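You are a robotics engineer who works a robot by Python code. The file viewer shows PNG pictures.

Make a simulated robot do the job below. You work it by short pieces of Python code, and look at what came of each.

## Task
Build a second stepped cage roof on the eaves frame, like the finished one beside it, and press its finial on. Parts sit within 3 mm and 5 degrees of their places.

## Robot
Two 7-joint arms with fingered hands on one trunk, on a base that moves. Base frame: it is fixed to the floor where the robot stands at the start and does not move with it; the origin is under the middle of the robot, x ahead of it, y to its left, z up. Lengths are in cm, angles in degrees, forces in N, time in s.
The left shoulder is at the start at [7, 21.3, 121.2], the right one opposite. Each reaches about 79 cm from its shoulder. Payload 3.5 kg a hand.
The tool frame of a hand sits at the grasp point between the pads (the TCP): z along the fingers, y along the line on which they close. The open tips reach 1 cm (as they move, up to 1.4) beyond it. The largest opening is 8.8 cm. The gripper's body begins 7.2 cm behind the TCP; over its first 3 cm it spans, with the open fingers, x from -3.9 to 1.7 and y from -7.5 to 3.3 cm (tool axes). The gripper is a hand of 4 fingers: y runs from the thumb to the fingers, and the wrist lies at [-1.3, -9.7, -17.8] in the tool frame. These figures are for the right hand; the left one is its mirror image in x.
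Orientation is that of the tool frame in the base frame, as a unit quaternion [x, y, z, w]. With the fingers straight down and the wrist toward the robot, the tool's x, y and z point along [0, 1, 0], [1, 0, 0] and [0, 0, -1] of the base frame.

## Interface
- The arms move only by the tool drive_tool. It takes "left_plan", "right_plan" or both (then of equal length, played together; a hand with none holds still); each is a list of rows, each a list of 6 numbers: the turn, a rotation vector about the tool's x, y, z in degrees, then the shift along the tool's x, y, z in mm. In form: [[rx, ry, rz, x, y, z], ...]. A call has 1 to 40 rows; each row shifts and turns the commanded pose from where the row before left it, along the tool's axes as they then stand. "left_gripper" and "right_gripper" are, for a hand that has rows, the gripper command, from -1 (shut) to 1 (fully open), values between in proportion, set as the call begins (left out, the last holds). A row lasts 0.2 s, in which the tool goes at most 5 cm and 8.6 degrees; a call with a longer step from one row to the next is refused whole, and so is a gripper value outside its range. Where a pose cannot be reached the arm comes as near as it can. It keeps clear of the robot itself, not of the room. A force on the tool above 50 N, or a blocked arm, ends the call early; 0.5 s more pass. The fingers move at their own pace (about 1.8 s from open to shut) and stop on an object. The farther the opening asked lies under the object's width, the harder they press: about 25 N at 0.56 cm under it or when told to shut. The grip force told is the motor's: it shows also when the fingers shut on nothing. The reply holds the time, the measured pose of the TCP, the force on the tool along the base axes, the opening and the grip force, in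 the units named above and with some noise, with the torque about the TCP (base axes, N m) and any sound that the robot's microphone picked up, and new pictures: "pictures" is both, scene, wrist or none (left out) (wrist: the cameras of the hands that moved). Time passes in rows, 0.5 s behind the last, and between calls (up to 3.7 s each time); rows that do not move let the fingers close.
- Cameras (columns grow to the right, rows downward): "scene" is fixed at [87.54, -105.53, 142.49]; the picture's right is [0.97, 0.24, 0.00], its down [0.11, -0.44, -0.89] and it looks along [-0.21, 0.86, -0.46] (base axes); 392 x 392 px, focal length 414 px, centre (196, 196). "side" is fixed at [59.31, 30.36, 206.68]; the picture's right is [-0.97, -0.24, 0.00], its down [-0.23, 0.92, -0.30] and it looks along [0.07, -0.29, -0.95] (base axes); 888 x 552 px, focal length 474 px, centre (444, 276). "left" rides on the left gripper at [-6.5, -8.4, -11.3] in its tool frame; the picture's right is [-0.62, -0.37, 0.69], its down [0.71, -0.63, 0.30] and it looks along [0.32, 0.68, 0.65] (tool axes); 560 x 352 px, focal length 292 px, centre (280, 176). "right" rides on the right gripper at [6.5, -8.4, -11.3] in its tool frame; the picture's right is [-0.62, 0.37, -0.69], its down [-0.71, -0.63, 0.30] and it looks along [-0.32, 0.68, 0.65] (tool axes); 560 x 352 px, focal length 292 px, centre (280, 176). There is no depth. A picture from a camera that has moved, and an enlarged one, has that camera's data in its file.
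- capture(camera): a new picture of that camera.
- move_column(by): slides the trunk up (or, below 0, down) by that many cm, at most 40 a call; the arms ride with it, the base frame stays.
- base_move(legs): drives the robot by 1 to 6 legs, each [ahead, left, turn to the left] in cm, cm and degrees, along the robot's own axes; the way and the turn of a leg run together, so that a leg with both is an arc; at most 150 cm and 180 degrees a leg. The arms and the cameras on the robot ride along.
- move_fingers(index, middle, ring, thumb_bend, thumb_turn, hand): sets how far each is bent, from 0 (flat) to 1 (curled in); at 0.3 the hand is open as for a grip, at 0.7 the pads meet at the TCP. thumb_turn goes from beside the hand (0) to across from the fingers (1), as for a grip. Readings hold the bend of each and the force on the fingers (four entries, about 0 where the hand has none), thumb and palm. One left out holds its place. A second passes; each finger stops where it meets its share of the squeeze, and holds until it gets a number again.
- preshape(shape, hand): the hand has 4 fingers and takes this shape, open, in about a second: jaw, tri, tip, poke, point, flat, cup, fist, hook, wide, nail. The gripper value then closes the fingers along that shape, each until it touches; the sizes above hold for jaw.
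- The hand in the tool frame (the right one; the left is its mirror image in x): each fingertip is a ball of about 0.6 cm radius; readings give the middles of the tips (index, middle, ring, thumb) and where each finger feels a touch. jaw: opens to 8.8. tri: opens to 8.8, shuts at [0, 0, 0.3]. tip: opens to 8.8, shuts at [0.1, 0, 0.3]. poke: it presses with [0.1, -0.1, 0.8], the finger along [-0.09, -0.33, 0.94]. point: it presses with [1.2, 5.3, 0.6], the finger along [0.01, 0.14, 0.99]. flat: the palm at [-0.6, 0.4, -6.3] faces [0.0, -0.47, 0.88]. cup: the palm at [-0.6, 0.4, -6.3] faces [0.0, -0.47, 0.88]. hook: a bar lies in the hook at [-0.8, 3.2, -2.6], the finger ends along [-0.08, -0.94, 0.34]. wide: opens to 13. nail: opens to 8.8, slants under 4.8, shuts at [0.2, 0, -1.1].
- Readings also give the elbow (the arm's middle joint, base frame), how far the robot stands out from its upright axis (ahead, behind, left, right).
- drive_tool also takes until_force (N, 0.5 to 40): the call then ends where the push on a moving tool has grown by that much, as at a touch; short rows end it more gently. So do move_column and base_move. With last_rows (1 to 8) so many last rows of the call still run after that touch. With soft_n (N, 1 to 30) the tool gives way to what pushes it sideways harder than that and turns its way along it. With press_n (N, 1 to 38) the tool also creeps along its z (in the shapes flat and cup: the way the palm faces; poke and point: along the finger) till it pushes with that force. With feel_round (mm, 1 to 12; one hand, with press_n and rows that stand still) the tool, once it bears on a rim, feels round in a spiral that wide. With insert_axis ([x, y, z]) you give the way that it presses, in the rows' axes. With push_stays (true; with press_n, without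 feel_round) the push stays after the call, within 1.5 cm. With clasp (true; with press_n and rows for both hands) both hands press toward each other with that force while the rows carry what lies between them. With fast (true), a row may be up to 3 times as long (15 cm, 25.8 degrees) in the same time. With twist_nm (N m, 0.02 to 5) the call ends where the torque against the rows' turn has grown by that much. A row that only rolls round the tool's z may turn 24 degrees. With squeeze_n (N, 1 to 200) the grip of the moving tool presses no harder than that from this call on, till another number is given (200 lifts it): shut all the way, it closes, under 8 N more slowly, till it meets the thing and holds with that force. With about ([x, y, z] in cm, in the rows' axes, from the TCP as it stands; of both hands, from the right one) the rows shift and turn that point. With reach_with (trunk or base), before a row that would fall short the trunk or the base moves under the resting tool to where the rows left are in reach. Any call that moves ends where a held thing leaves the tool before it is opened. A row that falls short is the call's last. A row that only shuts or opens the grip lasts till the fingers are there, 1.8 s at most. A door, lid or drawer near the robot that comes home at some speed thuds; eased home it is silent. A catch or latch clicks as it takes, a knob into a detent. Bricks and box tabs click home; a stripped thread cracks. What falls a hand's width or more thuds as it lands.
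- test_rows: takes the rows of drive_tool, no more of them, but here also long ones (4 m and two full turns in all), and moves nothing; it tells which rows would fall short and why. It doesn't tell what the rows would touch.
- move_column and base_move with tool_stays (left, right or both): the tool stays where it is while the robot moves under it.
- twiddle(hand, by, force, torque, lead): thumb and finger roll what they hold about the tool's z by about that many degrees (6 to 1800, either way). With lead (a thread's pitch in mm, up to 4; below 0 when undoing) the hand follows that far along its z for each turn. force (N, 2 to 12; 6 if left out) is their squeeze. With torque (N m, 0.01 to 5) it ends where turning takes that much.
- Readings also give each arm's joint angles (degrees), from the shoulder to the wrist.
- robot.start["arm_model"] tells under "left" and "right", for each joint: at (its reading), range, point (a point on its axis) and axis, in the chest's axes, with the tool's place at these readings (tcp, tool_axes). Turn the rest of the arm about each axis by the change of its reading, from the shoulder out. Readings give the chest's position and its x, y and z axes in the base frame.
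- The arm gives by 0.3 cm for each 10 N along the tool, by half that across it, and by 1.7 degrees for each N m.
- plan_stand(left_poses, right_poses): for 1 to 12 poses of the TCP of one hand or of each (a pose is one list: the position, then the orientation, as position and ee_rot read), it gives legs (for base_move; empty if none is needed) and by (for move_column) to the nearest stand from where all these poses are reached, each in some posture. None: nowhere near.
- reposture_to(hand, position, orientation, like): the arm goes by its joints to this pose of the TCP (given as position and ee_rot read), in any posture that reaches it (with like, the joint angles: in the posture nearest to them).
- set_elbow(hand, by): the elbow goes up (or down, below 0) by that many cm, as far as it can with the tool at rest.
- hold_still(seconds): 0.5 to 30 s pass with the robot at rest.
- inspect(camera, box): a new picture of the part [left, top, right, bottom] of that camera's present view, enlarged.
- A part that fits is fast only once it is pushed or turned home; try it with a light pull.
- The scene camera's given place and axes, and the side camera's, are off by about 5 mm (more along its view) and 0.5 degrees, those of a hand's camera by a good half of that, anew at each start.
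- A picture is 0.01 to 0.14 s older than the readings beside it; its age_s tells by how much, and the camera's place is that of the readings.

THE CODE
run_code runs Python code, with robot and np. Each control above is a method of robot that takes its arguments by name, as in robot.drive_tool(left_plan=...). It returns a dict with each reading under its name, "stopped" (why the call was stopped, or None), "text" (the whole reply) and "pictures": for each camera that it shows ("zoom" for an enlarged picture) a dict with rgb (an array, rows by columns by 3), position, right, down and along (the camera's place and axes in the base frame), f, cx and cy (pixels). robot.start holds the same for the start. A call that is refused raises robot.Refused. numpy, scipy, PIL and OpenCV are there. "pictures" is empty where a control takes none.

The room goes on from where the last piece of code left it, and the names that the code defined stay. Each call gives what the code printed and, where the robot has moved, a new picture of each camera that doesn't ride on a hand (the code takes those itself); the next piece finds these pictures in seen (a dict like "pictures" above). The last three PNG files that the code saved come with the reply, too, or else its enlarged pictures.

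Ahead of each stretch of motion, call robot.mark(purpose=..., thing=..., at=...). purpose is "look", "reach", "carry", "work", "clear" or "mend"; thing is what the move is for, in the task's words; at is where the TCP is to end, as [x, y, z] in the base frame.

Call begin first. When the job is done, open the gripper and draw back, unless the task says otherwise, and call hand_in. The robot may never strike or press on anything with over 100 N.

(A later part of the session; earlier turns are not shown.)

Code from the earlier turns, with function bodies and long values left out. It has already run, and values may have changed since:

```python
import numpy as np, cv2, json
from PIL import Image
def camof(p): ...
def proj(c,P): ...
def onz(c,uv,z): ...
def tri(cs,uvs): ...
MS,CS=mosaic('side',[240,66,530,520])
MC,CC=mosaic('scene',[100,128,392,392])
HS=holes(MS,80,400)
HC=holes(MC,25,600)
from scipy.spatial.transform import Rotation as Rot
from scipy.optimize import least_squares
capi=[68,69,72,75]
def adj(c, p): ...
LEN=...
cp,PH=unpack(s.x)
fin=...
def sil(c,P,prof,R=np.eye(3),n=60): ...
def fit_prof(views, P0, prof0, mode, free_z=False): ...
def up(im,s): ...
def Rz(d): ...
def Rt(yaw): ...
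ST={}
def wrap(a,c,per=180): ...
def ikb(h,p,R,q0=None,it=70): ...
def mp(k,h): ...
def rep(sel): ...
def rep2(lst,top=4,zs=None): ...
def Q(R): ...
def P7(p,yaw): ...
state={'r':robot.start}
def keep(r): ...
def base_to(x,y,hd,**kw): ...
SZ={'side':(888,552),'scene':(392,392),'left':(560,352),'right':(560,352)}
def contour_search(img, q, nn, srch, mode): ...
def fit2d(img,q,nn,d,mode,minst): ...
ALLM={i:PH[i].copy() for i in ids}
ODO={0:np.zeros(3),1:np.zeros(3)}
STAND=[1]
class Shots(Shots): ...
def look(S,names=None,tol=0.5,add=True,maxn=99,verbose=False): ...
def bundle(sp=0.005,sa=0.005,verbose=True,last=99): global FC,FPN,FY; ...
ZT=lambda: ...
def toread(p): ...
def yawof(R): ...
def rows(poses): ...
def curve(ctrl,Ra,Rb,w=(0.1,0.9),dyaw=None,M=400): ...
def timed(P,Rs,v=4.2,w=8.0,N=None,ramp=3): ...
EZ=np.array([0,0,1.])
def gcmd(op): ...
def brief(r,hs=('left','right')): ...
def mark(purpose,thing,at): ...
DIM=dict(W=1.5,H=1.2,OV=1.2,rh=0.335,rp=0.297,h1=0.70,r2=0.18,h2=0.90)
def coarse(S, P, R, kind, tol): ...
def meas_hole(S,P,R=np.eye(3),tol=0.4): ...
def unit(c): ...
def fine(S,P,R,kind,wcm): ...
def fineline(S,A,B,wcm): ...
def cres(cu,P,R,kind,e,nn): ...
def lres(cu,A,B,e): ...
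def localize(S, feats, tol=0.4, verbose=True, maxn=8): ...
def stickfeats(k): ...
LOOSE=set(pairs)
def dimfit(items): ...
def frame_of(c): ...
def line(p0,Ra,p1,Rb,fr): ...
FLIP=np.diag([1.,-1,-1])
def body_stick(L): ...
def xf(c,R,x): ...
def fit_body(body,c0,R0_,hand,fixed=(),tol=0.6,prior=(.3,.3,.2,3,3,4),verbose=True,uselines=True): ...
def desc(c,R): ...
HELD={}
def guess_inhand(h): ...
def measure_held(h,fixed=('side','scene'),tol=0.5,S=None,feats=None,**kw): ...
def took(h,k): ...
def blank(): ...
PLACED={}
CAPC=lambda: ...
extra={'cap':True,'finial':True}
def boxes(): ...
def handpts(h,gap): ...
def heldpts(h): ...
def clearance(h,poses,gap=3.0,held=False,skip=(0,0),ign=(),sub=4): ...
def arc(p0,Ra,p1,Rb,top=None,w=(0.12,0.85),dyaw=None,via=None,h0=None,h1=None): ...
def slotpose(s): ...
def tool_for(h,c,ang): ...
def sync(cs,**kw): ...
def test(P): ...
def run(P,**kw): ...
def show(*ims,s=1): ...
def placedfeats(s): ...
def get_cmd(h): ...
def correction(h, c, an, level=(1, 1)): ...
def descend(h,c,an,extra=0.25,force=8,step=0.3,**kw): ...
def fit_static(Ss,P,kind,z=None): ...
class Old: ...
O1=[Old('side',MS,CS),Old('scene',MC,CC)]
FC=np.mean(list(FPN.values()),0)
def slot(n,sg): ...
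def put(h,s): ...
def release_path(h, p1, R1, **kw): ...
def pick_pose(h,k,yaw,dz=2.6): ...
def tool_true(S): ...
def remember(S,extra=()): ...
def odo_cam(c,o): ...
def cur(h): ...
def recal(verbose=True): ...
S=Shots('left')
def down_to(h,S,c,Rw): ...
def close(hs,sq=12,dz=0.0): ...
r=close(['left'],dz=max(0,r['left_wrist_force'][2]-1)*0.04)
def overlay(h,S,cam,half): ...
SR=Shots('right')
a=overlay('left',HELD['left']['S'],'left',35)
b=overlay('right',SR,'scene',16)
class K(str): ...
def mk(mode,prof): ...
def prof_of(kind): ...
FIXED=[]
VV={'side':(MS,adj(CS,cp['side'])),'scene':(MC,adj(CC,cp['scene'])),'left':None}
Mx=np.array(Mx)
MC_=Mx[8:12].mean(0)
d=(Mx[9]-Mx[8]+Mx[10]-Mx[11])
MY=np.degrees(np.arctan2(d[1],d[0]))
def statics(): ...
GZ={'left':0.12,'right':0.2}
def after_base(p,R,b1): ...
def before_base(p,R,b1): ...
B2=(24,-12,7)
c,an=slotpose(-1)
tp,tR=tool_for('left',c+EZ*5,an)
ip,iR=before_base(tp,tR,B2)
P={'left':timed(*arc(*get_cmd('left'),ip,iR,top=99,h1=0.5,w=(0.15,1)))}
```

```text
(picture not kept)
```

```python
for f in FIXED:
    if f[0].startswith('scr'): f[1].prof=[(0.194,0)]
def new_stand():
    n=STAND[0]+1; ODO[n]=ODO[n-1].copy(); STAND[0]=n
mark('carry','second long stick to the near side of the eaves frame',tp)
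r=run(P)
r=base_to(*B2); new_stand(); brief(r); print(r['robot x, y, heading'],r['left_touch'],r['right_touch'])
def remeasure(h,**kw):
    H=HELD[h]; e=Rot.from_matrix(H['R']@FLIP).as_rotvec(); g=guess_inhand(h)
    try:
        if abs(g-np.degrees(e[2]))<4: return measure_held(h,tol=0.7,**kw)
    except TypeError: pass
    H['R']=Rz(g)@FLIP; return measure_held(h,tol=1.1,prior=(.3,.3,.2,4,4,6),**kw)
remeasure('left'); show(HELD['left']['S'].base,Shots('right').base)
```

```text
t 28.9 stopped: None
left [66.16 -1.46 96.8 ] yaw 0.66 tilt [-0.    0.16] F [-0.1, 0.1, -0.7] T [0.02, -0.01, -0.03] gap 0.65 11.9 ff [8.2, 2.3, 1.7, 0.0, 12.3, 0.2] q [131, -12, 57, 130, 59, 19, 42]
["left joints allow a turn about the tool's z of: [190.0, -10.0]"]
t 30.6 stopped: None
left [61.65 -8.1  96.77] yaw 3.09 tilt [0.08 0.08] F [-0.3, 0.3, -0.5] T [-0.03, 0.03, 0.03] gap 0.61 11.5 ff [7.7, 2.7, 1.5, 0.0, 11.9, 0.1] q [131, -12, 57, 130, 59, 19, 42]
right [ 63.25 -33.88  99.76] yaw 92.69 tilt [-0.12  0.34] F [-0.3, -0.6, 0.1] T [0.0, -0.03, 0.02] gap 0.71 25.5 ff [14.4, 6.5, 4.2, 0.0, 25.0, 0.0] q [147, 20, -30, 122, -40, -34, -102]
[24.38, -11.54, 6.7] [[-0.6, 0.59, 0.37], [0.98, 0.43, 0.36], [2.24, 0.38, 0.02], [-0.12, -0.86, 0.34]] [[0.5, 0.75, 0.26], [-0.82, 0.5, 0.24], [-2.27, 0.28, 0.03], [-0.09, -0.84, 0.2]]
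left dp [ 0.088  0.102 -0.158  0.061  0.041  0.052] {'scrnr': 0.2, 'scrr': 0.4, 'Mh0': 0.1, 'Hh0': 0.2, 'Hh1': 0.1, 'Ih0': 0.2}
  fit ['leh-', 'lep-', 'sih-', 'sip-', 'scp+'] lines 11 static 6 med 1.12 sd [0.006 0.006 0.015 0.096 0.495 0.03 ] dp [ 0.08  0.11 -0.16  0.07  0.05  0.04]
  left L c [61.608 -7.968 96.279] yaw 95.62 pitch 0.36 roll -0.21 | in hand [0.13 0.12 0.56] [-0.1  0.2 -2.6]
at 31 s; pictures: scene, side, v.png
```

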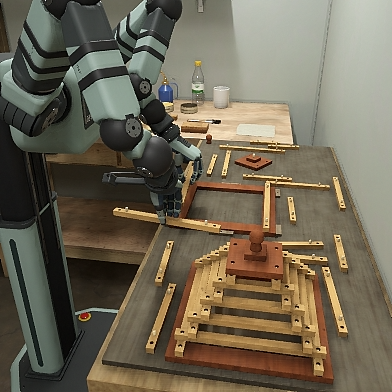

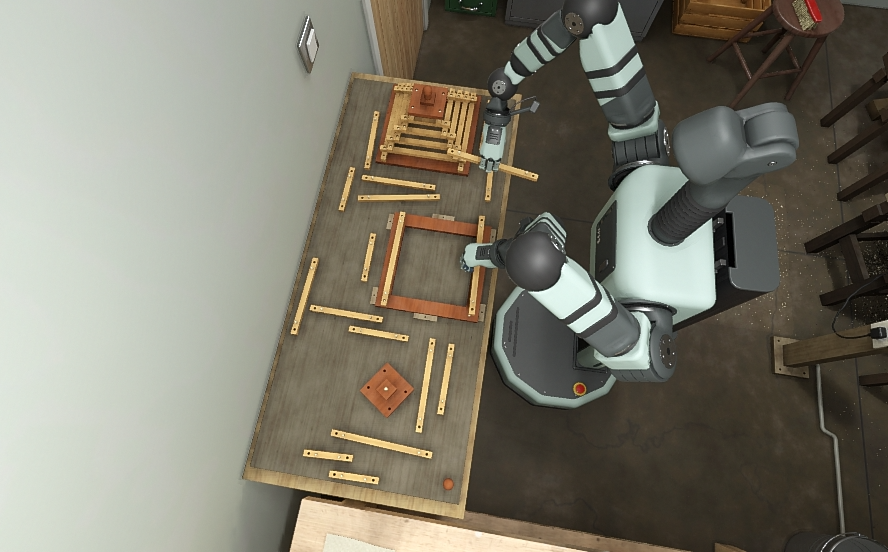

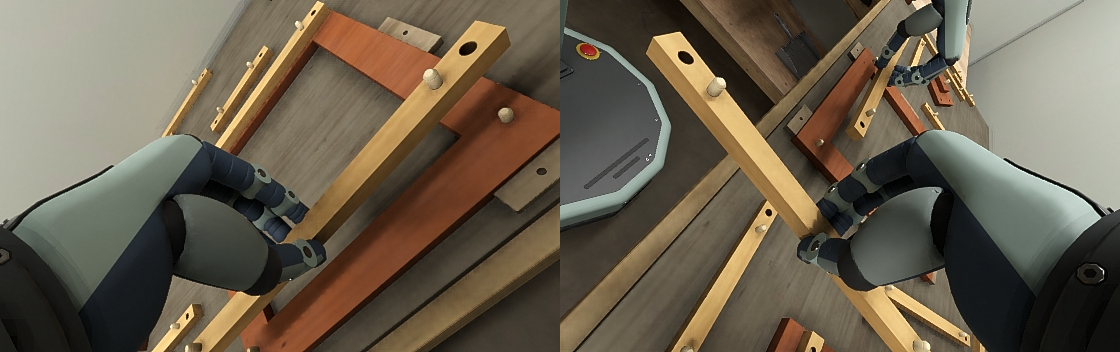

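```python
SL=Shots('left'); localize(SL,statics()); remember(SL); SR=Shots('right'); localize(SR,statics(),maxn=12); remember(SR); recal()
def measure_held(h,fixed=('side','scene'),tol=0.5,S=None,feats=None,aux=(),**kw):
    S=S or Shots(h); localize(S,statics() if feats is None else feats,0.45,maxn=7,verbose=False); H=HELD[h]; p,R=tool_true(S)
    F=[Shots(k) for k in fixed]+list(aux); H['F']=F
    c,Rs=fit_body(H['body'],p+R@H['p'],R@H['R'],S,F,tol,**kw)
    p,R=tool_true(S); H['p']=R.T@(c-p); H['R']=R.T@Rs; H['world']=(c,Rs); H['tool']=(p,R); H['S']=S
    print(' ',h,H['k'],desc(c,Rs),'| in hand',H['p'].round(2),np.degrees(Rot.from_matrix(H['R']@FLIP).as_rotvec()).round(1))
    return c,Rs
HELD['left']['p']=np.array([0.14,-0.2,0.44])
measure_held('left',tol=0.7)
SR=Shots('right'); localize(SR,statics(),maxn=12); measure_held('left',tol=0.3,aux=[SR])
def wire(S,c,R,L,P_,half):
    u=proj(S.c,P_); W,H=SZ[S.cam]; w=half*W/H; x=float(np.clip(u[0]-w,0,W-2*w)); y=float(np.clip(u[1]-half,0,H-2*half))
    z=robot.inspect(camera=S.cam,box=[x,y,x+2*w,y+2*half])['pictures']['zoom']; cc=S.fix(camof(z)); v=z['rgb'].copy()
    for n,kind,p in body_stick(L)['f']:
        q,nn=sil(cc,c+R@p,prof_of(kind),R,24)
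        for a in q: cv2.circle(v,(int(a[0]),int(a[1])),1,(255,0,0),-1)
    return v
c_,R_=HELD['left']['world']; F=HELD['left']['F']
show(wire(F[0],c_,R_,23.4,c_+R_[:,0]*10.5,46)[100:452,250:650],wire(HELD['left']['S'],c_,R_,23.4,c_-R_[:,0]*10.8,40),wire(SR,c_,R_,23.4,c_-R_[:,0]*10.8,30))
```

```text
left dp [ 0.088  0.102 -0.158  0.06   0.041  0.053] {'scrnr': 0.2, 'scrr': 0.4, 'Mh0': 0.1, 'Hh0': 0.2, 'Hh1': 0.1, 'Ih0': 0.2}
right dp [-0.073  0.073 -0.15   0.138  0.102  0.141] {'Cp1': 0.2, 'Ch1': 0.2, 'scrnr': 0.1, 'Ep0': 0.2, 'Eh0': 0.1, 'scrnl': 0.2, 'Mp0': 6.2, 'Kh1': 0.6, 'cap68': 0.1, 'cap69': 0.2, 'Mp1': 0.2, 'Mh1': 0.2}
mounts [ 0.15 -0.27 -0.12 -0.36 -0.2  -0.18] [ 0.01  0.08 -0.09  0.25  0.1   0.3 ] dz 0.04 odo {0: [-0.14, 0.21, 0.22], 1: [-0.15, 0.1, 0.17], 2: [-0.23, 0.01, 0.13]} dp rms [0.052 0.038 0.053 0.045 0.035 0.04 ]
  fit ['leh-', 'lep+', 'lep-', 'sih-', 'sip-', 'scp+'] lines 10 static 6 med 1.28 sd [0.005 0.007 0.012 0.084 0.489 0.028] dp [-0.01  0.08 -0.05  0.03  0.03  0.02]
  left L c [61.665 -7.966 96.297] yaw 95.32 pitch 0.47 roll -0.31 | in hand [0.14 0.14 0.54] [-0.2  0.3 -2.2]
right dp [ 0.029  0.066 -0.033  0.12   0.064  0.09 ] {'Cp1': 0.2, 'Ch1': 0.2, 'scrnr': 0.3, 'Ep0': 0.2, 'Eh0': 0.1, 'scrnl': 0.2, 'Mp0': 6.7, 'Kh1': 0.6, 'cap68': 0.1, 'cap69': 0.3, 'Mp1': 0.2, 'Mh1': 0.2}
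  fit ['leh-', 'lep-', 'sih+', 'sih-', 'sip+', 'sip-', 'rih-'] lines 20 static 6 med 0.69 sd [0.002 0.004 0.01  0.054 0.194 0.013] dp [ 0.02  0.07 -0.04  0.02 -0.02  0.03]
  left L c [61.304 -8.001 96.371] yaw 97.11 pitch 0.88 roll 0.61 | in hand [ 0.14 -0.23  0.45] [ 0.8  0.6 -4. ]
at 31 s; pictures: v.png
```

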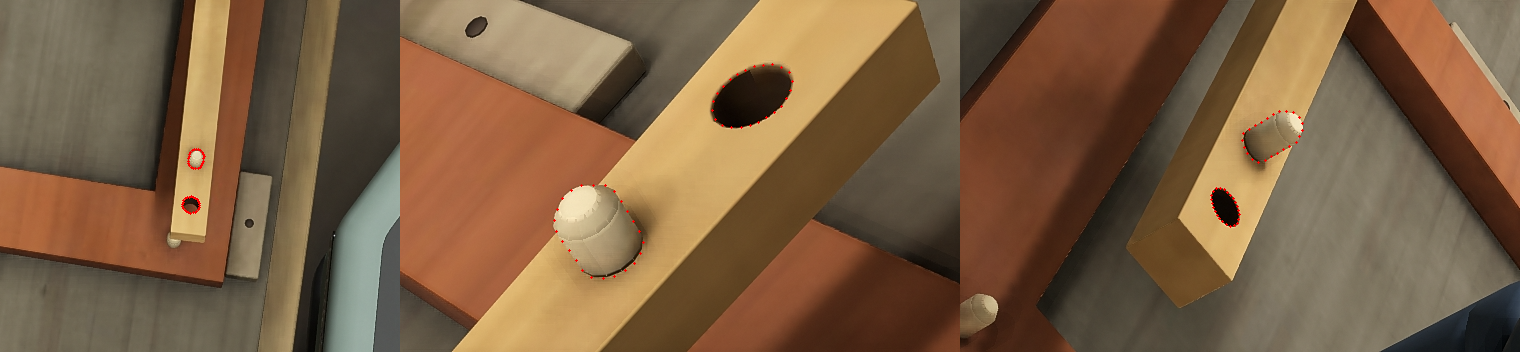

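```python
import inspect as _insp
def fit_body(body,c0,R0_,hand,fixed=(),tol=0.6,prior=(.2,.2,.2,3,3,4),verbose=True,uselines=True):
    st=getattr(hand,'static',[]); pr=np.array(list(prior)+[.15]*3+[.2]*3); x=np.concatenate([np.zeros(6),hand.dp]); allS=[hand]+list(fixed)
    stm=[(kind,P,coarse(hand,P,np.eye(3),kind,0.1)) for n,kind,P in st]; stm=[s for s in stm if s[2]]
    wt=lambda S,kind:S.nom['f']*6/((0.5 if kind=='hole' else 1.5)*(1 if S is hand else 3 if S.cam in('left','right') else 0.5))
    def solve(G,x):
        def rs(x):
            hand.dp=x[6:]; c,R=xf(c0,R0_,x); cu={id(S):unit(S.c) for S in allS}
            return np.concatenate([(proj(cu[id(S)],c+R@p)-m['xy'])*m['w'] for S,n,kind,p,m in G]+[(proj(cu[id(hand)],P)-m['xy'])*1752/(0.5 if kind=='hole' else 1.5) for kind,P,m in stm]+[x/pr])
        s=least_squares(rs,x,loss='soft_l1',f_scale=3); s=least_squares(rs,s.x,loss='cauchy',f_scale=3); r=rs(s.x)
        return s.x,np.linalg.norm(r[:2*len(G)].reshape(-1,2),axis=1)
    def detect(x,Ss,tl,kinds=('hole','peg')):
        c,R=xf(c0,R0_,x); hand.dp=x[6:]; G=[]
        for S in Ss:
            for n,kind,p in body['f']:
                m=coarse(S,c+R@p,R,kind,tl) if kind in kinds else None
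                if m: m['w']=wt(S,kind); G.append((S,n,kind,p,m))
        return G
    G1=detect(x,[hand],tol)
    if not any(g[2]=='hole' for g in G1): G1=detect(x,[hand],tol*1.8)
    if not G1: print('nothing seen'); return None
    x1,e=solve(G1,x); G1=[g for g,ee in zip(G1,e) if ee<8]
    cand=[g for g in detect(x1,allS,0.9,('hole',)) if not any(g[0] is k[0] and g[1]==k[1] for k in G1)]
    hyp=[(x1,G1)]+([(solve(G1+cand,x1)[0],None)] if cand else [])+[(solve(G1+[g],x1)[0],None) for g in cand]; bestH=None; seen_=[]
    for xh,_ in hyp:
        if any(np.abs((xh-xs)[:6]/[.05,.05,.05,.5,.5,.25]).max()<1 for xs in seen_): continue
        seen_.append(xh)
        for tl in(0.25,0.1):
            G=detect(xh,allS,tl)
            if G: xh,e=solve(G,xh)
        if not G: continue
        G=[g for g,ee in zip(G,e) if ee<7]; sc=sum(2 if g[2]=='hole' else 1 for g in G)-0.05*((xh/pr)**2).sum()
        if bestH is None or sc>bestH[0]: bestH=(sc,xh,G)
    sc,x,G=bestH
    for wcm in(0.05,0.03):
        c,R=xf(c0,R0_,x); hand.dp=x[6:]; ds=lambda S:4 if S is not hand and S.cam in('left','right') else 1
        E=[(S,kind,p,fine(S,c+R@p,R,kind,wcm)) for S,n,kind,p,m in G]; ES=[(kind,P,fine(hand,P,np.eye(3),kind,wcm)) for kind,P,m in stm]; EL=[]
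        if uselines:
            for S in allS:
                cl=R.T@(S.c['position']-c); ends={np.sign(p[0]) for S_,n,kind,p,m in G if S_ is S}
                for a,b in body['ln']:
                    if np.sign(a[0]) not in ends or (a[2]<0 and (cl[1]*a[1]<0 or abs(cl[1])<4)): continue
                    m=fineline(S,c+R@a,c+R@b,wcm)
                    if m: EL.append((S,a,b,m))
        def rs(x):
            hand.dp=x[6:]; c,R=xf(c0,R0_,x); cu={id(S):unit(S.c) for S in allS}
            return np.concatenate([cres(cu[id(S)],c+R@p,R,kind,m[0],m[1])/m[2]/ds(S) for S,kind,p,m in E]+[cres(cu[id(hand)],P,np.eye(3),kind,m[0],m[1])/m[2] for kind,P,m in ES]+[lres(cu[id(S)],c+R@a,c+R@b,m[0])/m[2]/ds(S) for S,a,b,m in EL]+[3*x/pr])
        s=least_squares(rs,x,loss='cauchy',f_scale=1.5); x=s.x; r=rs(x)
    sd=3*np.sqrt(np.diag(np.linalg.inv(s.jac.T@s.jac))); c,R=xf(c0,R0_,x); body['med']=np.median(np.abs(r)); body['sd']=sd; body['seen']=[(S.cam,n) for S,n,kind,p,m in G]
    if verbose: print('  fit',' '.join(S.cam[:2]+n for S,n,kind,p,m in G),'| lines',len(EL),'static',len(ES),'med',body['med'].round(2),'sd',sd[:6].round(3),'dp',x[6:].round(2))
    return c,R
HELD['left']['p']=np.array([0.14,-0.2,0.44]); HELD['left']['R']=Rz(-1.5)@FLIP
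measure_held('left',tol=0.7)
H=HELD['left']
for k in('nr','nl'):
    for Ss in([H['S']],[SR],H['F'][:1],H['F'][1:2]):
        a_,b_=fit_static(Ss,FPN[k],'peg',FC[2]); print(k,b_,None if a_ is None else (a_-FPN[k]).round(3))
blank()
```

```text
fit leh- lep- sih+ sih- sip+ sip- scp- | lines 18 static 6 med 0.89 sd [0.003 0.005 0.015 0.059 0.251 0.016] dp [ 0.01  0.07 -0.05  0.02  0.01  0.02]
  left L c [61.301 -7.995 96.396] yaw 97.11 pitch 0.90 roll 0.46 | in hand [ 0.14 -0.23  0.43] [ 0.6  0.7 -4. ]
nr ['left'] [ 0.012  0.007 -0.   ]
nr ['right'] [ 0.009  0.015 -0.   ]
nr 0 None
nr 0 None
nl ['left'] [ 0.037  0.013 -0.   ]
nl 0 None
nl ['side'] [ 0.032 -0.019 -0.   ]
nl ['scene'] [ 0.026  0.029 -0.   ]
at 31 s; pictures: v.png
```

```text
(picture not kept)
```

```python
FPN['nr']+=np.array([.01,.01,0]); FPN['nl']+=np.array([.032,.01,0])
def from_pegs(a,b):
    d=b-a; return (a+b)/2+EZ*1.2,np.degrees(np.arctan2(d[1],d[0]))
c,an=from_pegs(FPN['nr'],FPN['nl'])
P={'left':line(*correction('left',c+EZ*(0.92+0.33),an),[(.3,.15),(.75,.48),(1,.78),(1,.95),(1,1)])}
if test(P):
    r=run(P); remeasure('left'); print(c,an)
blank()
```

```text
5 rows: ['every row is in reach']
t 32.1 stopped: None
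left [61.19 -8.09 93.08] yaw 0.79 tilt [ 0.33 -0.81] F [0.0, 0.0, 0.4] T [0.0, -0.01, -0.03] gap 0.55 12.3 ff [7.4, 2.4, 2.1, 0.0, 11.9, 0.0] q [122, -13, 54, 128, 61, 28, 41]
["left joints allow a turn about the tool's z of: [180.0, -20.0]"]
  fit leh- lep- sih+ sih- sip+ sip- scp+ scp- | lines 24 static 7 med 0.81 sd [0.003 0.004 0.01  0.048 0.226 0.014] dp [-0.07  0.05  0.    0.04 -0.05 -0.  ]
  left L c [61.151 -7.833 92.522] yaw 93.73 pitch -0.70 roll 0.31 | in hand [ 0.16 -0.2   0.48] [ 0.7  0.  -2.8]
[61.19144219 -7.95288214 91.27363961] 94.68608592218219
at 32 s; pictures: scene, side, v.png
```

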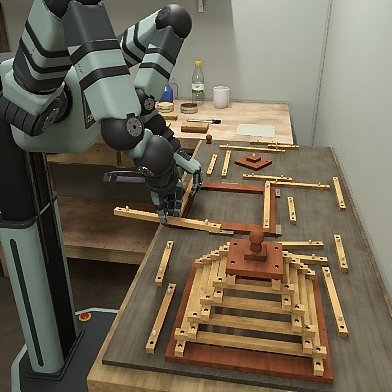

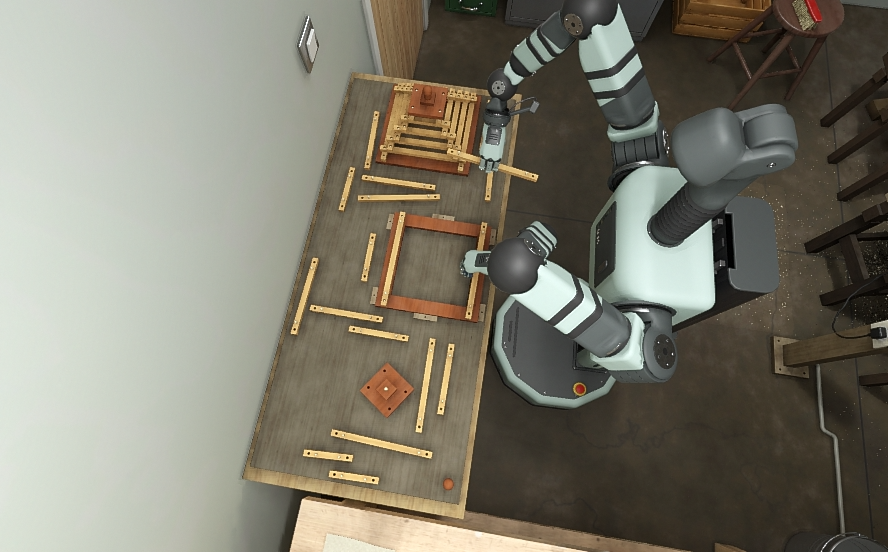

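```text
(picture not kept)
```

```python
def descend(h,c,an,extra=0.25,force=6,step=0.3,**kw):
    p,R,p1,R1=correction(h,c-EZ*extra,an); dz=p[2]-p1[2]; n=int(np.ceil(dz/step))
    fr=[(1,0.02/dz)]+[(1,(i+1)/n) for i in range(n)]
    return run({h:line(p,R,p1,R1,fr)},until_force=force,**kw)
def report(h,c,an):
    cs,Rs=HELD[h]['world']; L=LEN[HELD[h]['k']]; d=Rz(an)[:,0]; sg=np.sign(Rs[:,0]@d); e=[((cs+sg*s*Rs[:,0]*L/2)-(c+s*d*L/2))@Rz(an) for s in(1,-1)]
    print('  ends (along,across,up):',np.round(e,2).tolist()); return np.array(e)
mark('work','press the second long stick onto the near pegs of the eaves frame',HELD['left']['tool'][0]-EZ*1.25)
r=descend('left',c,an); print(r['left_touch'])
measure_held('left',tol=0.5); report('left',c,an); show(HELD['left']['S'].base)
```

```text
t 33.7 stopped: None
left [61.28 -8.29 91.76] yaw 1.27 tilt [ 0.73 -0.07] F [-1.3, 0.6, 4.2] T [0.04, 0.05, 0.0] gap 0.55 12.1 ff [7.9, 2.5, 1.8, 0.0, 12.9, 0.1] q [117, -14, 54, 126, 65, 30, 42]
["left joints allow a turn about the tool's z of: [180.0, -20.0]"]
[[-0.62, 0.49, 0.38], [0.91, 0.52, 0.33], [2.29, 0.41, -0.02], [0.04, -0.89, 0.32]]
  fit leh- lep+ lep- sih+ sih- sip+ sip- scp+ | lines 21 static 7 med 0.73 sd [0.003 0.004 0.009 0.032 0.203 0.013] dp [ 0.05  0.12  0.18 -0.02 -0.02 -0.05]
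  left L c [61.246 -7.97  91.249] yaw 94.64 pitch 0.01 roll -0.10 | in hand [ 0.16 -0.21  0.43] [ 0.8  0.1 -3.2]
  ends (along,across,up): [[-0.02, -0.06, -0.02], [-0.02, -0.04, -0.03]]
at 34 s; pictures: scene, side, v.png
```

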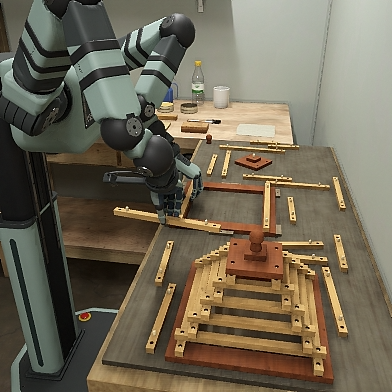

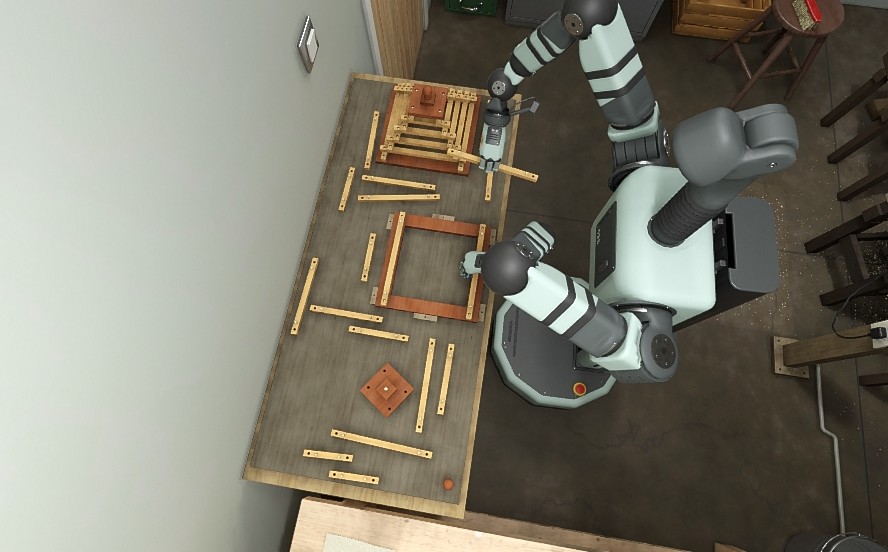

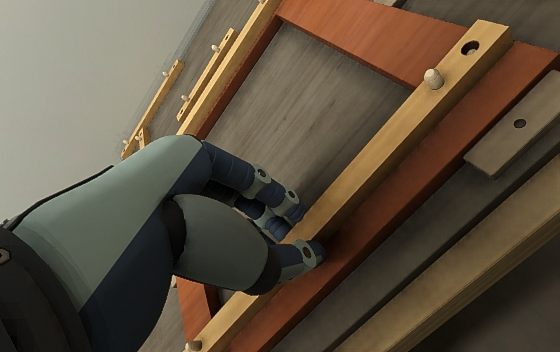

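```python
put('left',-1)
def refit(s,Ss,verbose=True):
    c0,Ra,L=PLACED[s]; fe=body_stick(L)['f']; G=[]; n=abs(s)
    covered=lambda p:any((q in PLACED) and np.linalg.norm(((c0+Ra@p)-PLACED[q][0])@PLACED[q][1][:,1])<0.5 for q in(n+1,-n-1))
    for S in Ss:
        for nm,kind,p in fe:
            if kind=='peg' and covered(p): continue
            m=coarse(S,c0+Ra@p,Ra,kind,0.15)
            if m: G.append((S,nm,kind,p,m))
    pr=np.array([.04,.04,.02,0.3,0.1,np.degrees(.05/(L/2))]); w=lambda S,kind:1/(0.006 if kind=='hole' else 0.025)/(2 if S.cam in('left','right') else 1)
    def rs(x):
        c=c0+x[:3]; R=Ra@Rot.from_rotvec(np.radians(x[3:])).as_matrix()
        return np.concatenate([(proj(unit(S.c),c+R@p)-m['xy'])*((c-S.c['position'])@S.c['along'])*w(S,kind) for S,nm,kind,p,m in G]+[x/pr])
    sol=least_squares(rs,np.zeros(6),loss='soft_l1',f_scale=2); sol=least_squares(rs,sol.x,loss='cauchy',f_scale=2); x=sol.x
    c=c0+x[:3]; R=Ra@Rot.from_rotvec(np.radians(x[3:])).as_matrix(); PLACED[s]=(c,R,L); ci,ai=slotpose(s)
    if verbose: print('  s%d'%s,' '.join(S.cam[:2]+nm for S,nm,kind,p,m in G),'moved',x.round(2),'| off ideal',(c-ci).round(2),round(wrap(np.degrees(np.arctan2(R[1,0],R[0,0]))-ai,0),2),'res',np.abs(sol.fun).max().round(1))
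def target(s):
    n=abs(s); ci,ai=slotpose(s); pg=[]
    for q in(-(n-1),n-1):
        c,R,L=PLACED[q]; ps=[c+R[:,0]*sg*(L/2-1.8) for sg in(1,-1)]; pg.append(min(ps,key=lambda p:np.linalg.norm(p-ci)))
    c,an=from_pegs(*pg); return c,wrap(an,ai)
def pad(Pz,n0,N): return [Pz[0]]*n0+Pz+[Pz[-1]]*(N+1-n0-len(Pz))
F=[Shots('side'),Shots('scene')]; refit(1,F); remeasure('right')
c,an=target(-2); HELD['right']['yaw']=95; tpR,tRR=tool_for('right',c+EZ*(0.92+0.5),an)
tpL,tRL=pick_pose('left','P',-90)
pre,cv=release_path('left',tpL,tRL,top=99); PL=pre+timed(*cv)
pR,RR=get_cmd('right'); PR=timed(*curve([pR,tpR+EZ*5,tpR+EZ*2,tpR],RR,tRR,w=(0,.8)),v=3)
N=len(PL)-1; P={'left':PL,'right':pad(PR,N+1-len(PR),N)}
print(clearance('left',P['left'],3.0,False,(1.5,0)),clearance('right',P['right'],1,True))
def handgap(P):
    o=[]
    for (p0,Ra),(p1,Rb) in zip(P['left'],P['right']):
        A=np.vstack([handpts('left',3)]+([heldpts('left')] if 'left' in HELD else [])); B=np.vstack([handpts('right',3)]+([heldpts('right')] if 'right' in HELD else []))
        o.append((np.linalg.norm((A[:,:3]@Ra.T+p0)[:,None]-(B[:,:3]@Rb.T+p1)[None],axis=2)-A[:,3:4]-B[:,3]).min())
    return round(min(o),1)
print('hands',handgap(P)); test(P); blank()
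```

```text
s1 sih+ sih- sip+ sip- sch- scp+ scp- moved [ 0.04 -0.03 -0.    0.   -0.02  0.02] | off ideal [ 0.03 -0.04  0.  ] -0.05 res 1.0
  fit rih+ rip+ rip- sih+ sih- sip+ sip- sch+ sch- scp+ scp- | lines 33 static 7 med 0.6 sd [0.003 0.002 0.002 0.16  0.02  0.013] dp [ 0.09 -0.04  0.08  0.09 -0.06 -0.11]
  right G c [ 63.469 -33.986  99.588] yaw 174.79 pitch -0.73 roll 0.13 | in hand [-0.35 -0.1   0.21] [ 0.6 -0.7  7.9]
[('s-1', (1.06, 5)), ('frame', (1.87, 5)), ('P', (1.88, 22)), ('mat', (2.65, 22))] [('s1peg', (0.5, 22)), ('s-1peg', (0.52, 22)), ('s1', (1.41, 22)), ('s-1', (1.43, 22))]
hands 14.9
22 rows: ['left hand would fall short: row 21 (row 21: the arm is stretched; short by 1.0 cm and 0.0 degrees; the last pose is in reach with the trunk moved by -5.0 cm; with reach_with the robot looks for a place from which the rows are in reach)']
at 34 s; pictures: scene, side, v.png
```

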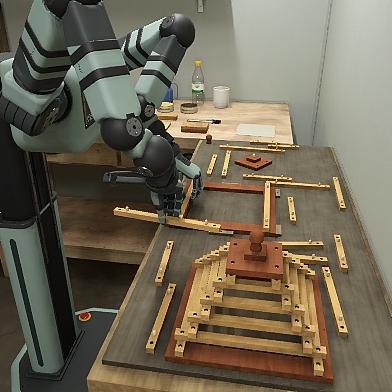

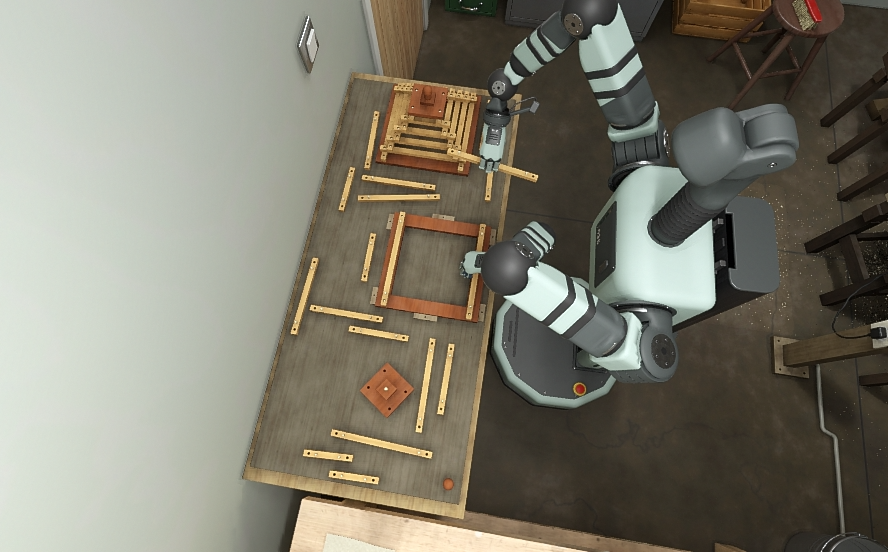

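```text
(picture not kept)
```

```python
def marg(h,p,yaw,b=None,q0=None):
    r=state['r']; b=b or tuple(r['robot x, y, heading'])+(r['chest position'][2],); Rb=Rz(b[2])
    q,m=ikb(h,(Rb.T@(np.array(p)-np.array([b[0]+0.5,b[1]+0.2,b[3]])))[None],(Rb.T@Rt(yaw))[None],q0); return int(m[0]),q[0].round().astype(int).tolist()
for nm,h,p,y in [('P',"left",ST['P']['c'],92),('2+','left',slot(2,1),95),('2+','left',slot(2,1),-85),('M','left',ST['M']['c'],6),('3-','left',slot(3,-1),2),('3-','right',slot(3,-1),7),('3+','left',slot(3,1),2),('3+','right',slot(3,1),7),('E','right',ST['E']['c'],105),('E','right',ST['E']['c'],-75),('D','right',ST['D']['c'],95)]:
    print(nm,h,y,marg(h,p,y),marg(h,p,y,(24.4,-11.5,6.7,115))[0],marg(h,p,y,(25,-8,6,118))[0])
print('P',[marg('left',ST['P']['c'],-88,b)[0] for b in((24.4,-11.5,6.7,115),(25,-8,6,118),(25,-8,6,121))])
tpL,tRL=pick_pose('left','P',90)
pre,cv=release_path('left',tpL,tRL,top=99); PL=pre+timed(*cv)
back=timed(*arc(tpL,tRL,slot(2,1)+EZ*0.3,Rt(91),top=99))
test({'left':PL+back[1:]}); blank()
```

```text
P left 92 (29, [110, 20, 13, 74, 55, -10, 45]) 29 29
2+ left 95 (1, [112, -22, 34, 76, 73, -34, 79]) 1 -21
2+ left -85 (48, [111, 29, 40, 95, 12, -29, -103]) 45 44
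M left 6 (21, [121, 60, 30, 123, 29, 32, -46]) 17 14
3- left 2 (13, [119, -9, 57, 125, 64, 26, 37]) 15 9
3- right 7 (13, [121, -10, 55, 127, 65, 25, 42]) 13 8
3+ left 2 (22, [107, 0, 55, 84, 50, 16, -10]) 22 18
3+ right 7 (22, [113, -1, 46, 88, 46, 13, -1]) 22 25
E right 105 (13, [90, 18, 26, 33, -24, -70, -91]) 20 18
E right -75 (6, [98, -17, 10, 47, 62, -38, 55]) 6 11
D right 95 (13, [90, 23, 26, 33, -24, -67, -86]) 20 16
P [2, 25, 21]
35 rows: ['every row is in reach']
at 34 s; pictures: scene, side, v.png
```

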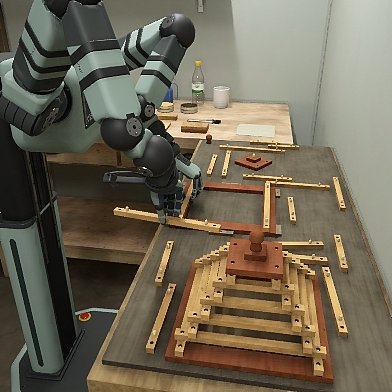

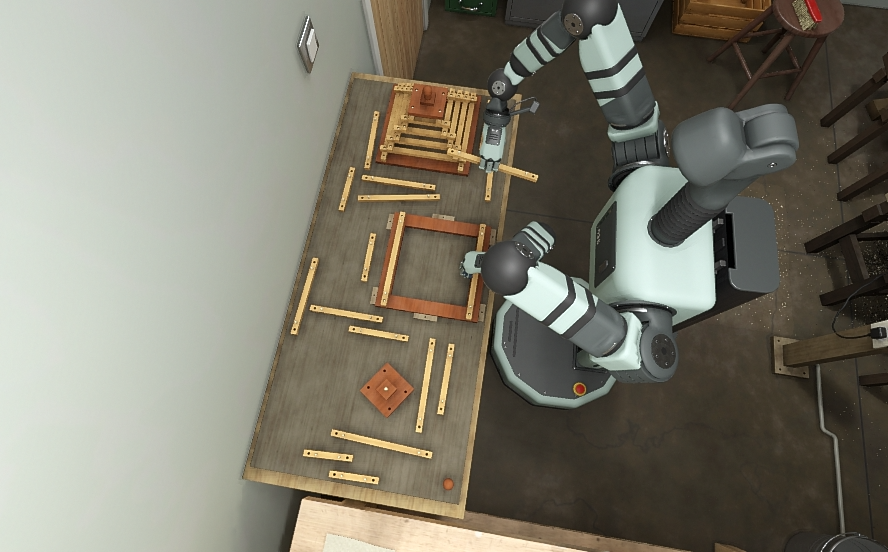

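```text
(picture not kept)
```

```python
for y in(95,100): test({'left':PL+timed(*arc(tpL,tRL,slot(2,1)+np.array([-.3,-.5,0]),Rt(y),top=99))[1:]})
N=len(PL)-1; P={'left':PL,'right':pad(PR,N+1-len(PR),N)}
print(clearance('left',P['left'],3.0,False,(1.5,0)),'hands',handgap(P))
if test(P):
    mark('carry','first stick of the second course (left hand goes for the next one)',tpR)
    r=run(P,left_gripper=gcmd(3.0))
    remeasure('right'); F=HELD['right']['F']; refit(1,F); refit(-1,F); c,an=target(-2); report('right',c,an); show(HELD['right']['S'].base)
```

```text
35 rows: ['every row is in reach']
35 rows: ['every row is in reach']
[('s-1', (1.07, 5)), ('frame', (1.87, 5)), ('P', (1.88, 22)), ('mat', (2.65, 22))] hands 14.9
22 rows: ['every row is in reach']
t 38.6 stopped: None
left [72.98 38.46 92.46] yaw 92.08 tilt [-0.23 -0.12] F [1.2, 0.2, 1.4] T [0.0, -0.02, 0.0] gap 2.87 0.0 ff [0.0, 0.0, 0.0, 0.0, 0.0, 0.1] q [113, 23, 18, 73, 60, -9, 40]
right [ 72.54 -17.16  94.12] yaw 102.65 tilt [-0.63  0.51] F [-0.3, 0.1, 0.1] T [-0.01, -0.01, 0.01] gap 0.75 25.0 ff [14.6, 5.2, 3.3, 0.0, 22.9, 0.0] q [123, 8, 0, 94, -38, -31, -82]
["left joints allow a turn about the tool's z of: [170.0, -30.0]", "right joints allow a turn about the tool's z of: [120.0, -120.0]"]
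  fit rih+ rip+ rip- sih+ sih- sip+ sip- sch+ sch- scp+ | lines 33 static 7 med 0.66 sd [0.003 0.002 0.003 0.17  0.021 0.014] dp [ 0.06  0.05  0.17  0.02 -0.03 -0.04]
  right G c [ 72.803 -16.997  93.987] yaw -175.93 pitch -1.12 roll 0.01 | in hand [-0.32 -0.1   0.2 ] [ 0.6 -1.7  8.7]
  s1 sih+ sip+ sch- scp+ scp- moved [ 0.  0. -0.  0. -0.  0.] | off ideal [ 0.03 -0.03 -0.  ] -0.04 res 1.0
  s-1 sih+ sip+ sch- scp- moved [-0.01  0.04  0.01 -0.    0.05  0.03] | off ideal [ 0.06  0.03 -0.01] -0.06 res 1.9
  ends (along,across,up): [[0.01, -0.14, 1.73], [0.02, 0.04, 1.31]]
at 39 s; pictures: scene, side, v.png
```

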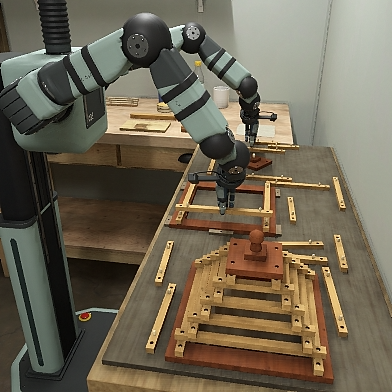

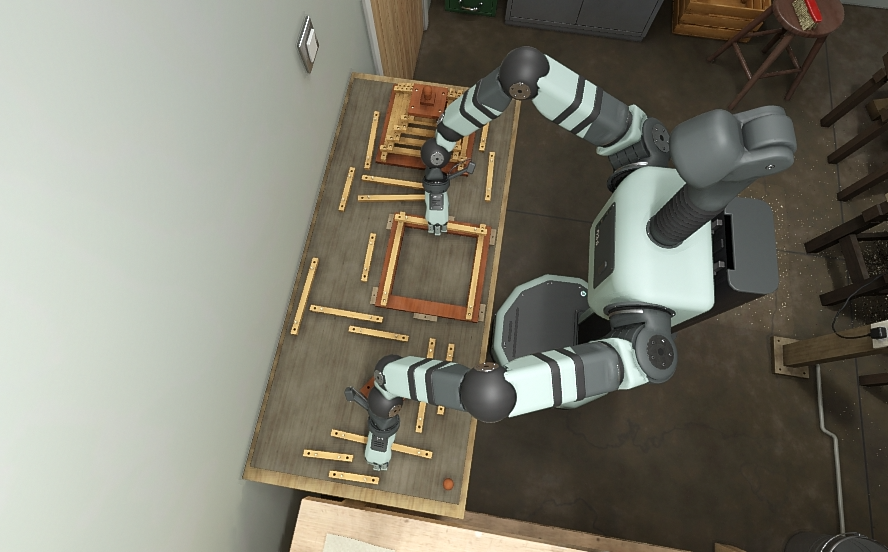

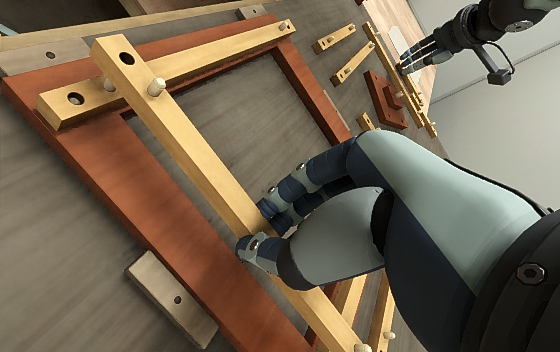

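```python
def seat(h,s,thing,**kw):
    c,an=target(s); mark('work',thing,correction(h,c,an)[2]); r=descend(h,c,an,**kw)
    measure_held(h,tol=0.5); e=report(h,c,an); return e
e=seat('right',-2,'press the first stick of the second course onto its pegs'); show(HELD['right']['S'].base)
```

```text
t 40.3 stopped: None
right [ 72.31 -16.9   92.58] yaw 103.23 tilt [-1.42  0.3 ] F [1.0, -0.6, 5.8] T [0.02, -0.01, -0.01] gap 0.75 24.8 ff [15.6, 5.6, 2.5, 0.0, 23.5, 0.1] q [120, 8, 1, 92, -38, -31, -83]
["right joints allow a turn about the tool's z of: [130.0, -120.0]"]
  fit rih+ rip+ rip- sih+ sih- sip- sch+ sch- scp+ | lines 33 static 7 med 0.63 sd [0.003 0.002 0.003 0.168 0.021 0.013] dp [ 0.12  0.02  0.15 -0.06 -0.17  0.01]
  right G c [ 72.761 -16.921  92.467] yaw -175.31 pitch 0.01 roll 0.14 | in hand [-0.33 -0.09  0.17] [ 0.6 -1.4  8.6]
  ends (along,across,up): [[-0.02, 0.05, -0.0], [-0.02, -0.0, -0.0]]
at 40 s; pictures: scene, side, v.png
```

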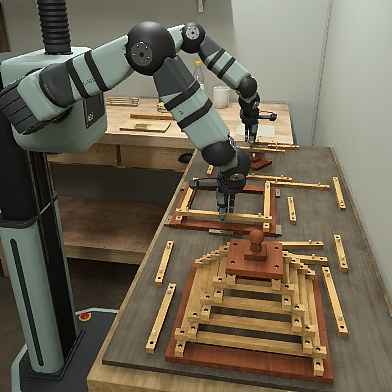

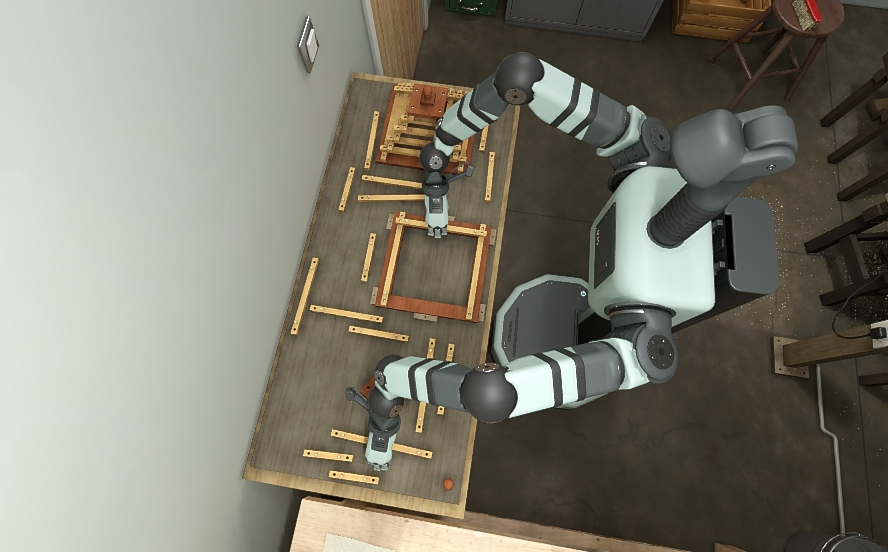

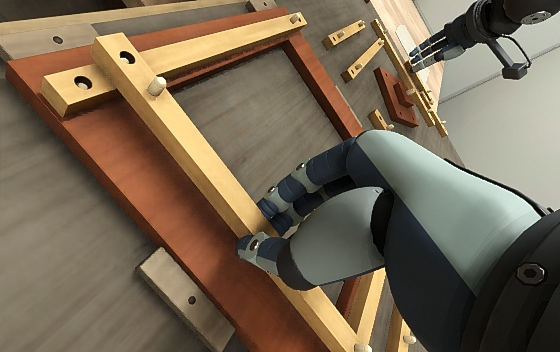

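```python
def plan_down(h,k,yaw,GZ_=None):
    S=Shots(h); localize(S,statics(),0.5,verbose=False,maxn=8); remember(S); tp,tR=pick_pose(h,k,yaw,GZ[h] if GZ_ is None else GZ_)
    print(' ',h,k,'static',len(S.static),'dp',S.dp.round(2),'to go',(tp-tool_true(S)[0]).round(2)); return down_to(h,S,tp,tR)
def fill(P,late=()):
    N=max(len(v) for v in P.values())-1
    return {h:pad(v,(N+1-len(v)) if h in late else 0,N) for h,v in P.items()}
put('right',-2)
tp,tR=pick_pose('right','E',100); pre,cv=release_path('right',tp,tR,top=98)
P=fill({'right':pre+timed(*cv),'left':plan_down('left','P',90)},late=('left',))
print(clearance('right',P['right'],3.0,False,(1.5,0)),clearance('right',[(tp,tR),(tp-EZ*2.4,tR)],3.0,ign=('mat','E')),clearance('left',P['left'],3.0,ign=('mat','P')))
if test(P):
    mark('reach','sticks for the second and third courses',tp)
    r=run(P,right_gripper=gcmd(3.0)); show(Shots('left').base,Shots('right').base)
```

```text
left P static 8 dp [-0.08 -0.01  0.06  0.05  0.06 -0.15] to go [ 0.18 -0.36 -2.38]
[('s-2', (1.04, 5)), ('E', (1.88, 11)), ('D', (1.99, 11)), ('s1', (2.0, 11))] [('s1', (0.73, 1)), ('D', (0.78, 1)), ('frame', (0.83, 1)), ('cleat', (1.39, 1))] [('cap', (2.59, 11)), ('R', (3.28, 11)), ('Rpeg', (3.58, 11)), ('Q', (4.64, 11))]
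11 rows: ['every row is in reach']
t 43.5 stopped: None
right [ 86.35 -23.46  92.73] yaw 104.84 tilt [0. 0.] F [0.3, 0.5, 0.4] T [0.0, 0.0, 0.02] gap 3.03 0.1 ff [0.1, 0.0, 0.1, 0.0, 0.1, 0.0] q [92, 18, 23, 32, -36, -71, -79]
left [73.27 37.76 90.25] yaw 92.08 tilt [0.23 0.  ] F [0.5, 0.1, 0.3] T [0.0, 0.01, -0.01] gap 2.87 0.0 ff [0.0, 0.0, 0.0, 0.1, 0.0, 0.0] q [109, 22, 19, 72, 59, -8, 42]
["left joints allow a turn about the tool's z of: [160.0, -30.0]", "right joints allow a turn about the tool's z of: [180.0, -10.0]"]
at 44 s; pictures: scene, side, v.png
```

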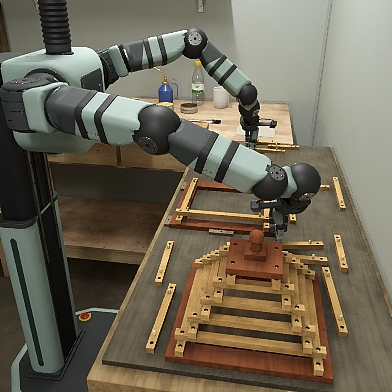

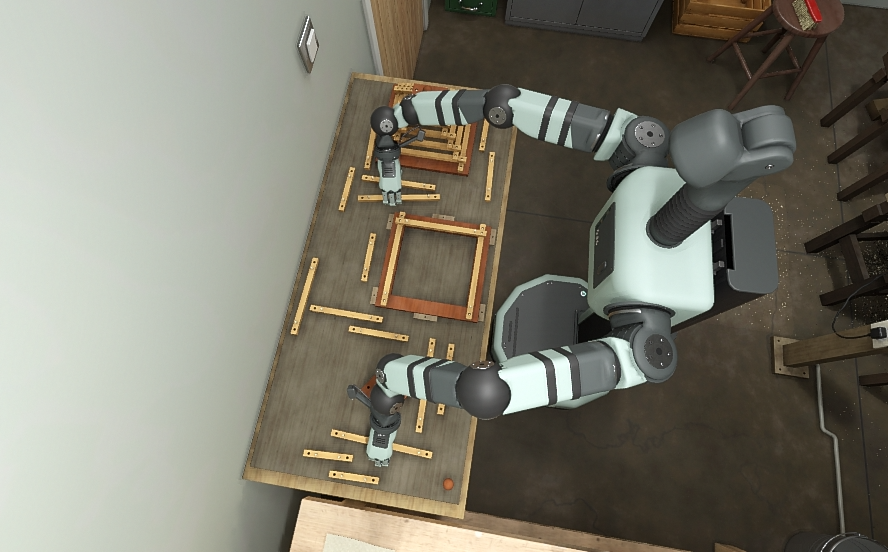

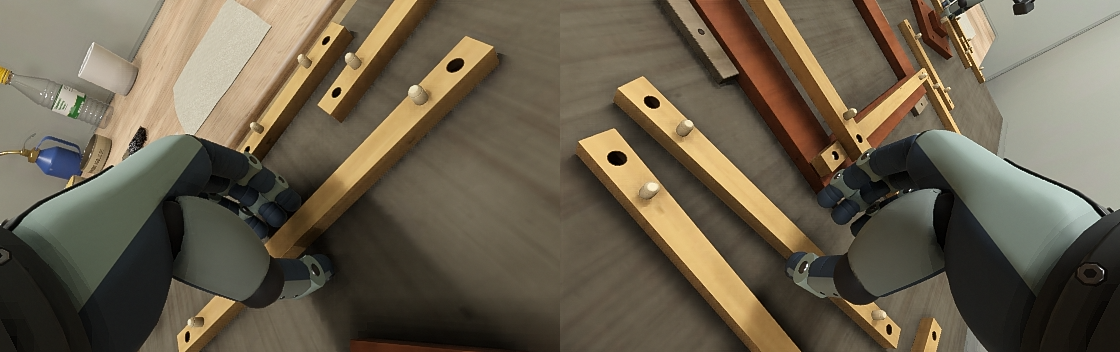

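```python
def stay(h,dz=0.0,n=3):
    p,R=cur(h); return [(p,R)]+[(p+EZ*dz,R)]*n
def grabbed(h,k,**kw):
    r=state['r']; print(' ',h,'tips',r[h+'_fingertips'],'touch',r.get(h+'_touch')); took(h,k); return measure_held(h,tol=0.9,prior=(.25,.25,.2,4,4,6),**kw)
P=fill({'left':stay('left',0.05,5),'right':plan_down('right','E',100)})
mark('reach','sticks for the second and third courses',P['right'][-1][0])
r=run(P,left_gripper=-1,squeeze_n=10)
grabbed('left','P'); show(HELD['left']['S'].base,Shots('right').base)
```

```text
right E static 8 dp [ 0.21  0.02  0.14  0.   -0.08 -0.13] to go [-0.12 -0.09 -2.54]
t 45.0 stopped: None
left [73.3  37.79 90.3 ] yaw 92.08 tilt [0.23 0.  ] F [0.0, 0.3, -0.6] T [-0.04, 0.0, 0.01] gap 0.66 9.8 ff [5.3, 3.5, 1.0, 0.0, 9.7, 0.0] q [109, 22, 19, 72, 59, -8, 42]
right [ 86.18 -23.55  90.26] yaw 104.95 tilt [-0.11 -0.02] F [0.6, 0.4, 0.6] T [-0.04, 0.01, 0.02] gap 3.04 0.1 ff [0.0, 0.3, 0.0, 0.0, 0.2, 0.0] q [88, 17, 25, 28, -33, -72, -82]
["left joints allow a turn about the tool's z of: [160.0, -30.0]", "right joints allow a turn about the tool's z of: [180.0, 0.0]"]
  left tips [[-0.49, 0.96, 0.32], [1.03, 0.92, 0.32], [2.27, 0.79, 0.02], [-0.11, -1.17, 0.3]] touch [[-0.56, 0.73, 0.45], [0.88, 0.5, 0.31], [2.3, 0.34, 0.03], [0.09, -0.83, 0.34]]
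  fit leh- lep- sih+ sih- sip+ sip- sch+ sch- scp- | lines 29 static 6 med 0.78 sd [0.004 0.003 0.005 0.263 0.052 0.016] dp [ 0.16 -0.07  0.1  -0.02  0.06 -0.05]
  left P c [73.11  37.856 90.105] yaw -172.19 pitch -0.07 roll 0.33 | in hand [ 0.17 -0.13  0.27] [ 0.3  0.  -5.7]
at 45 s; pictures: scene, side, v.png
```

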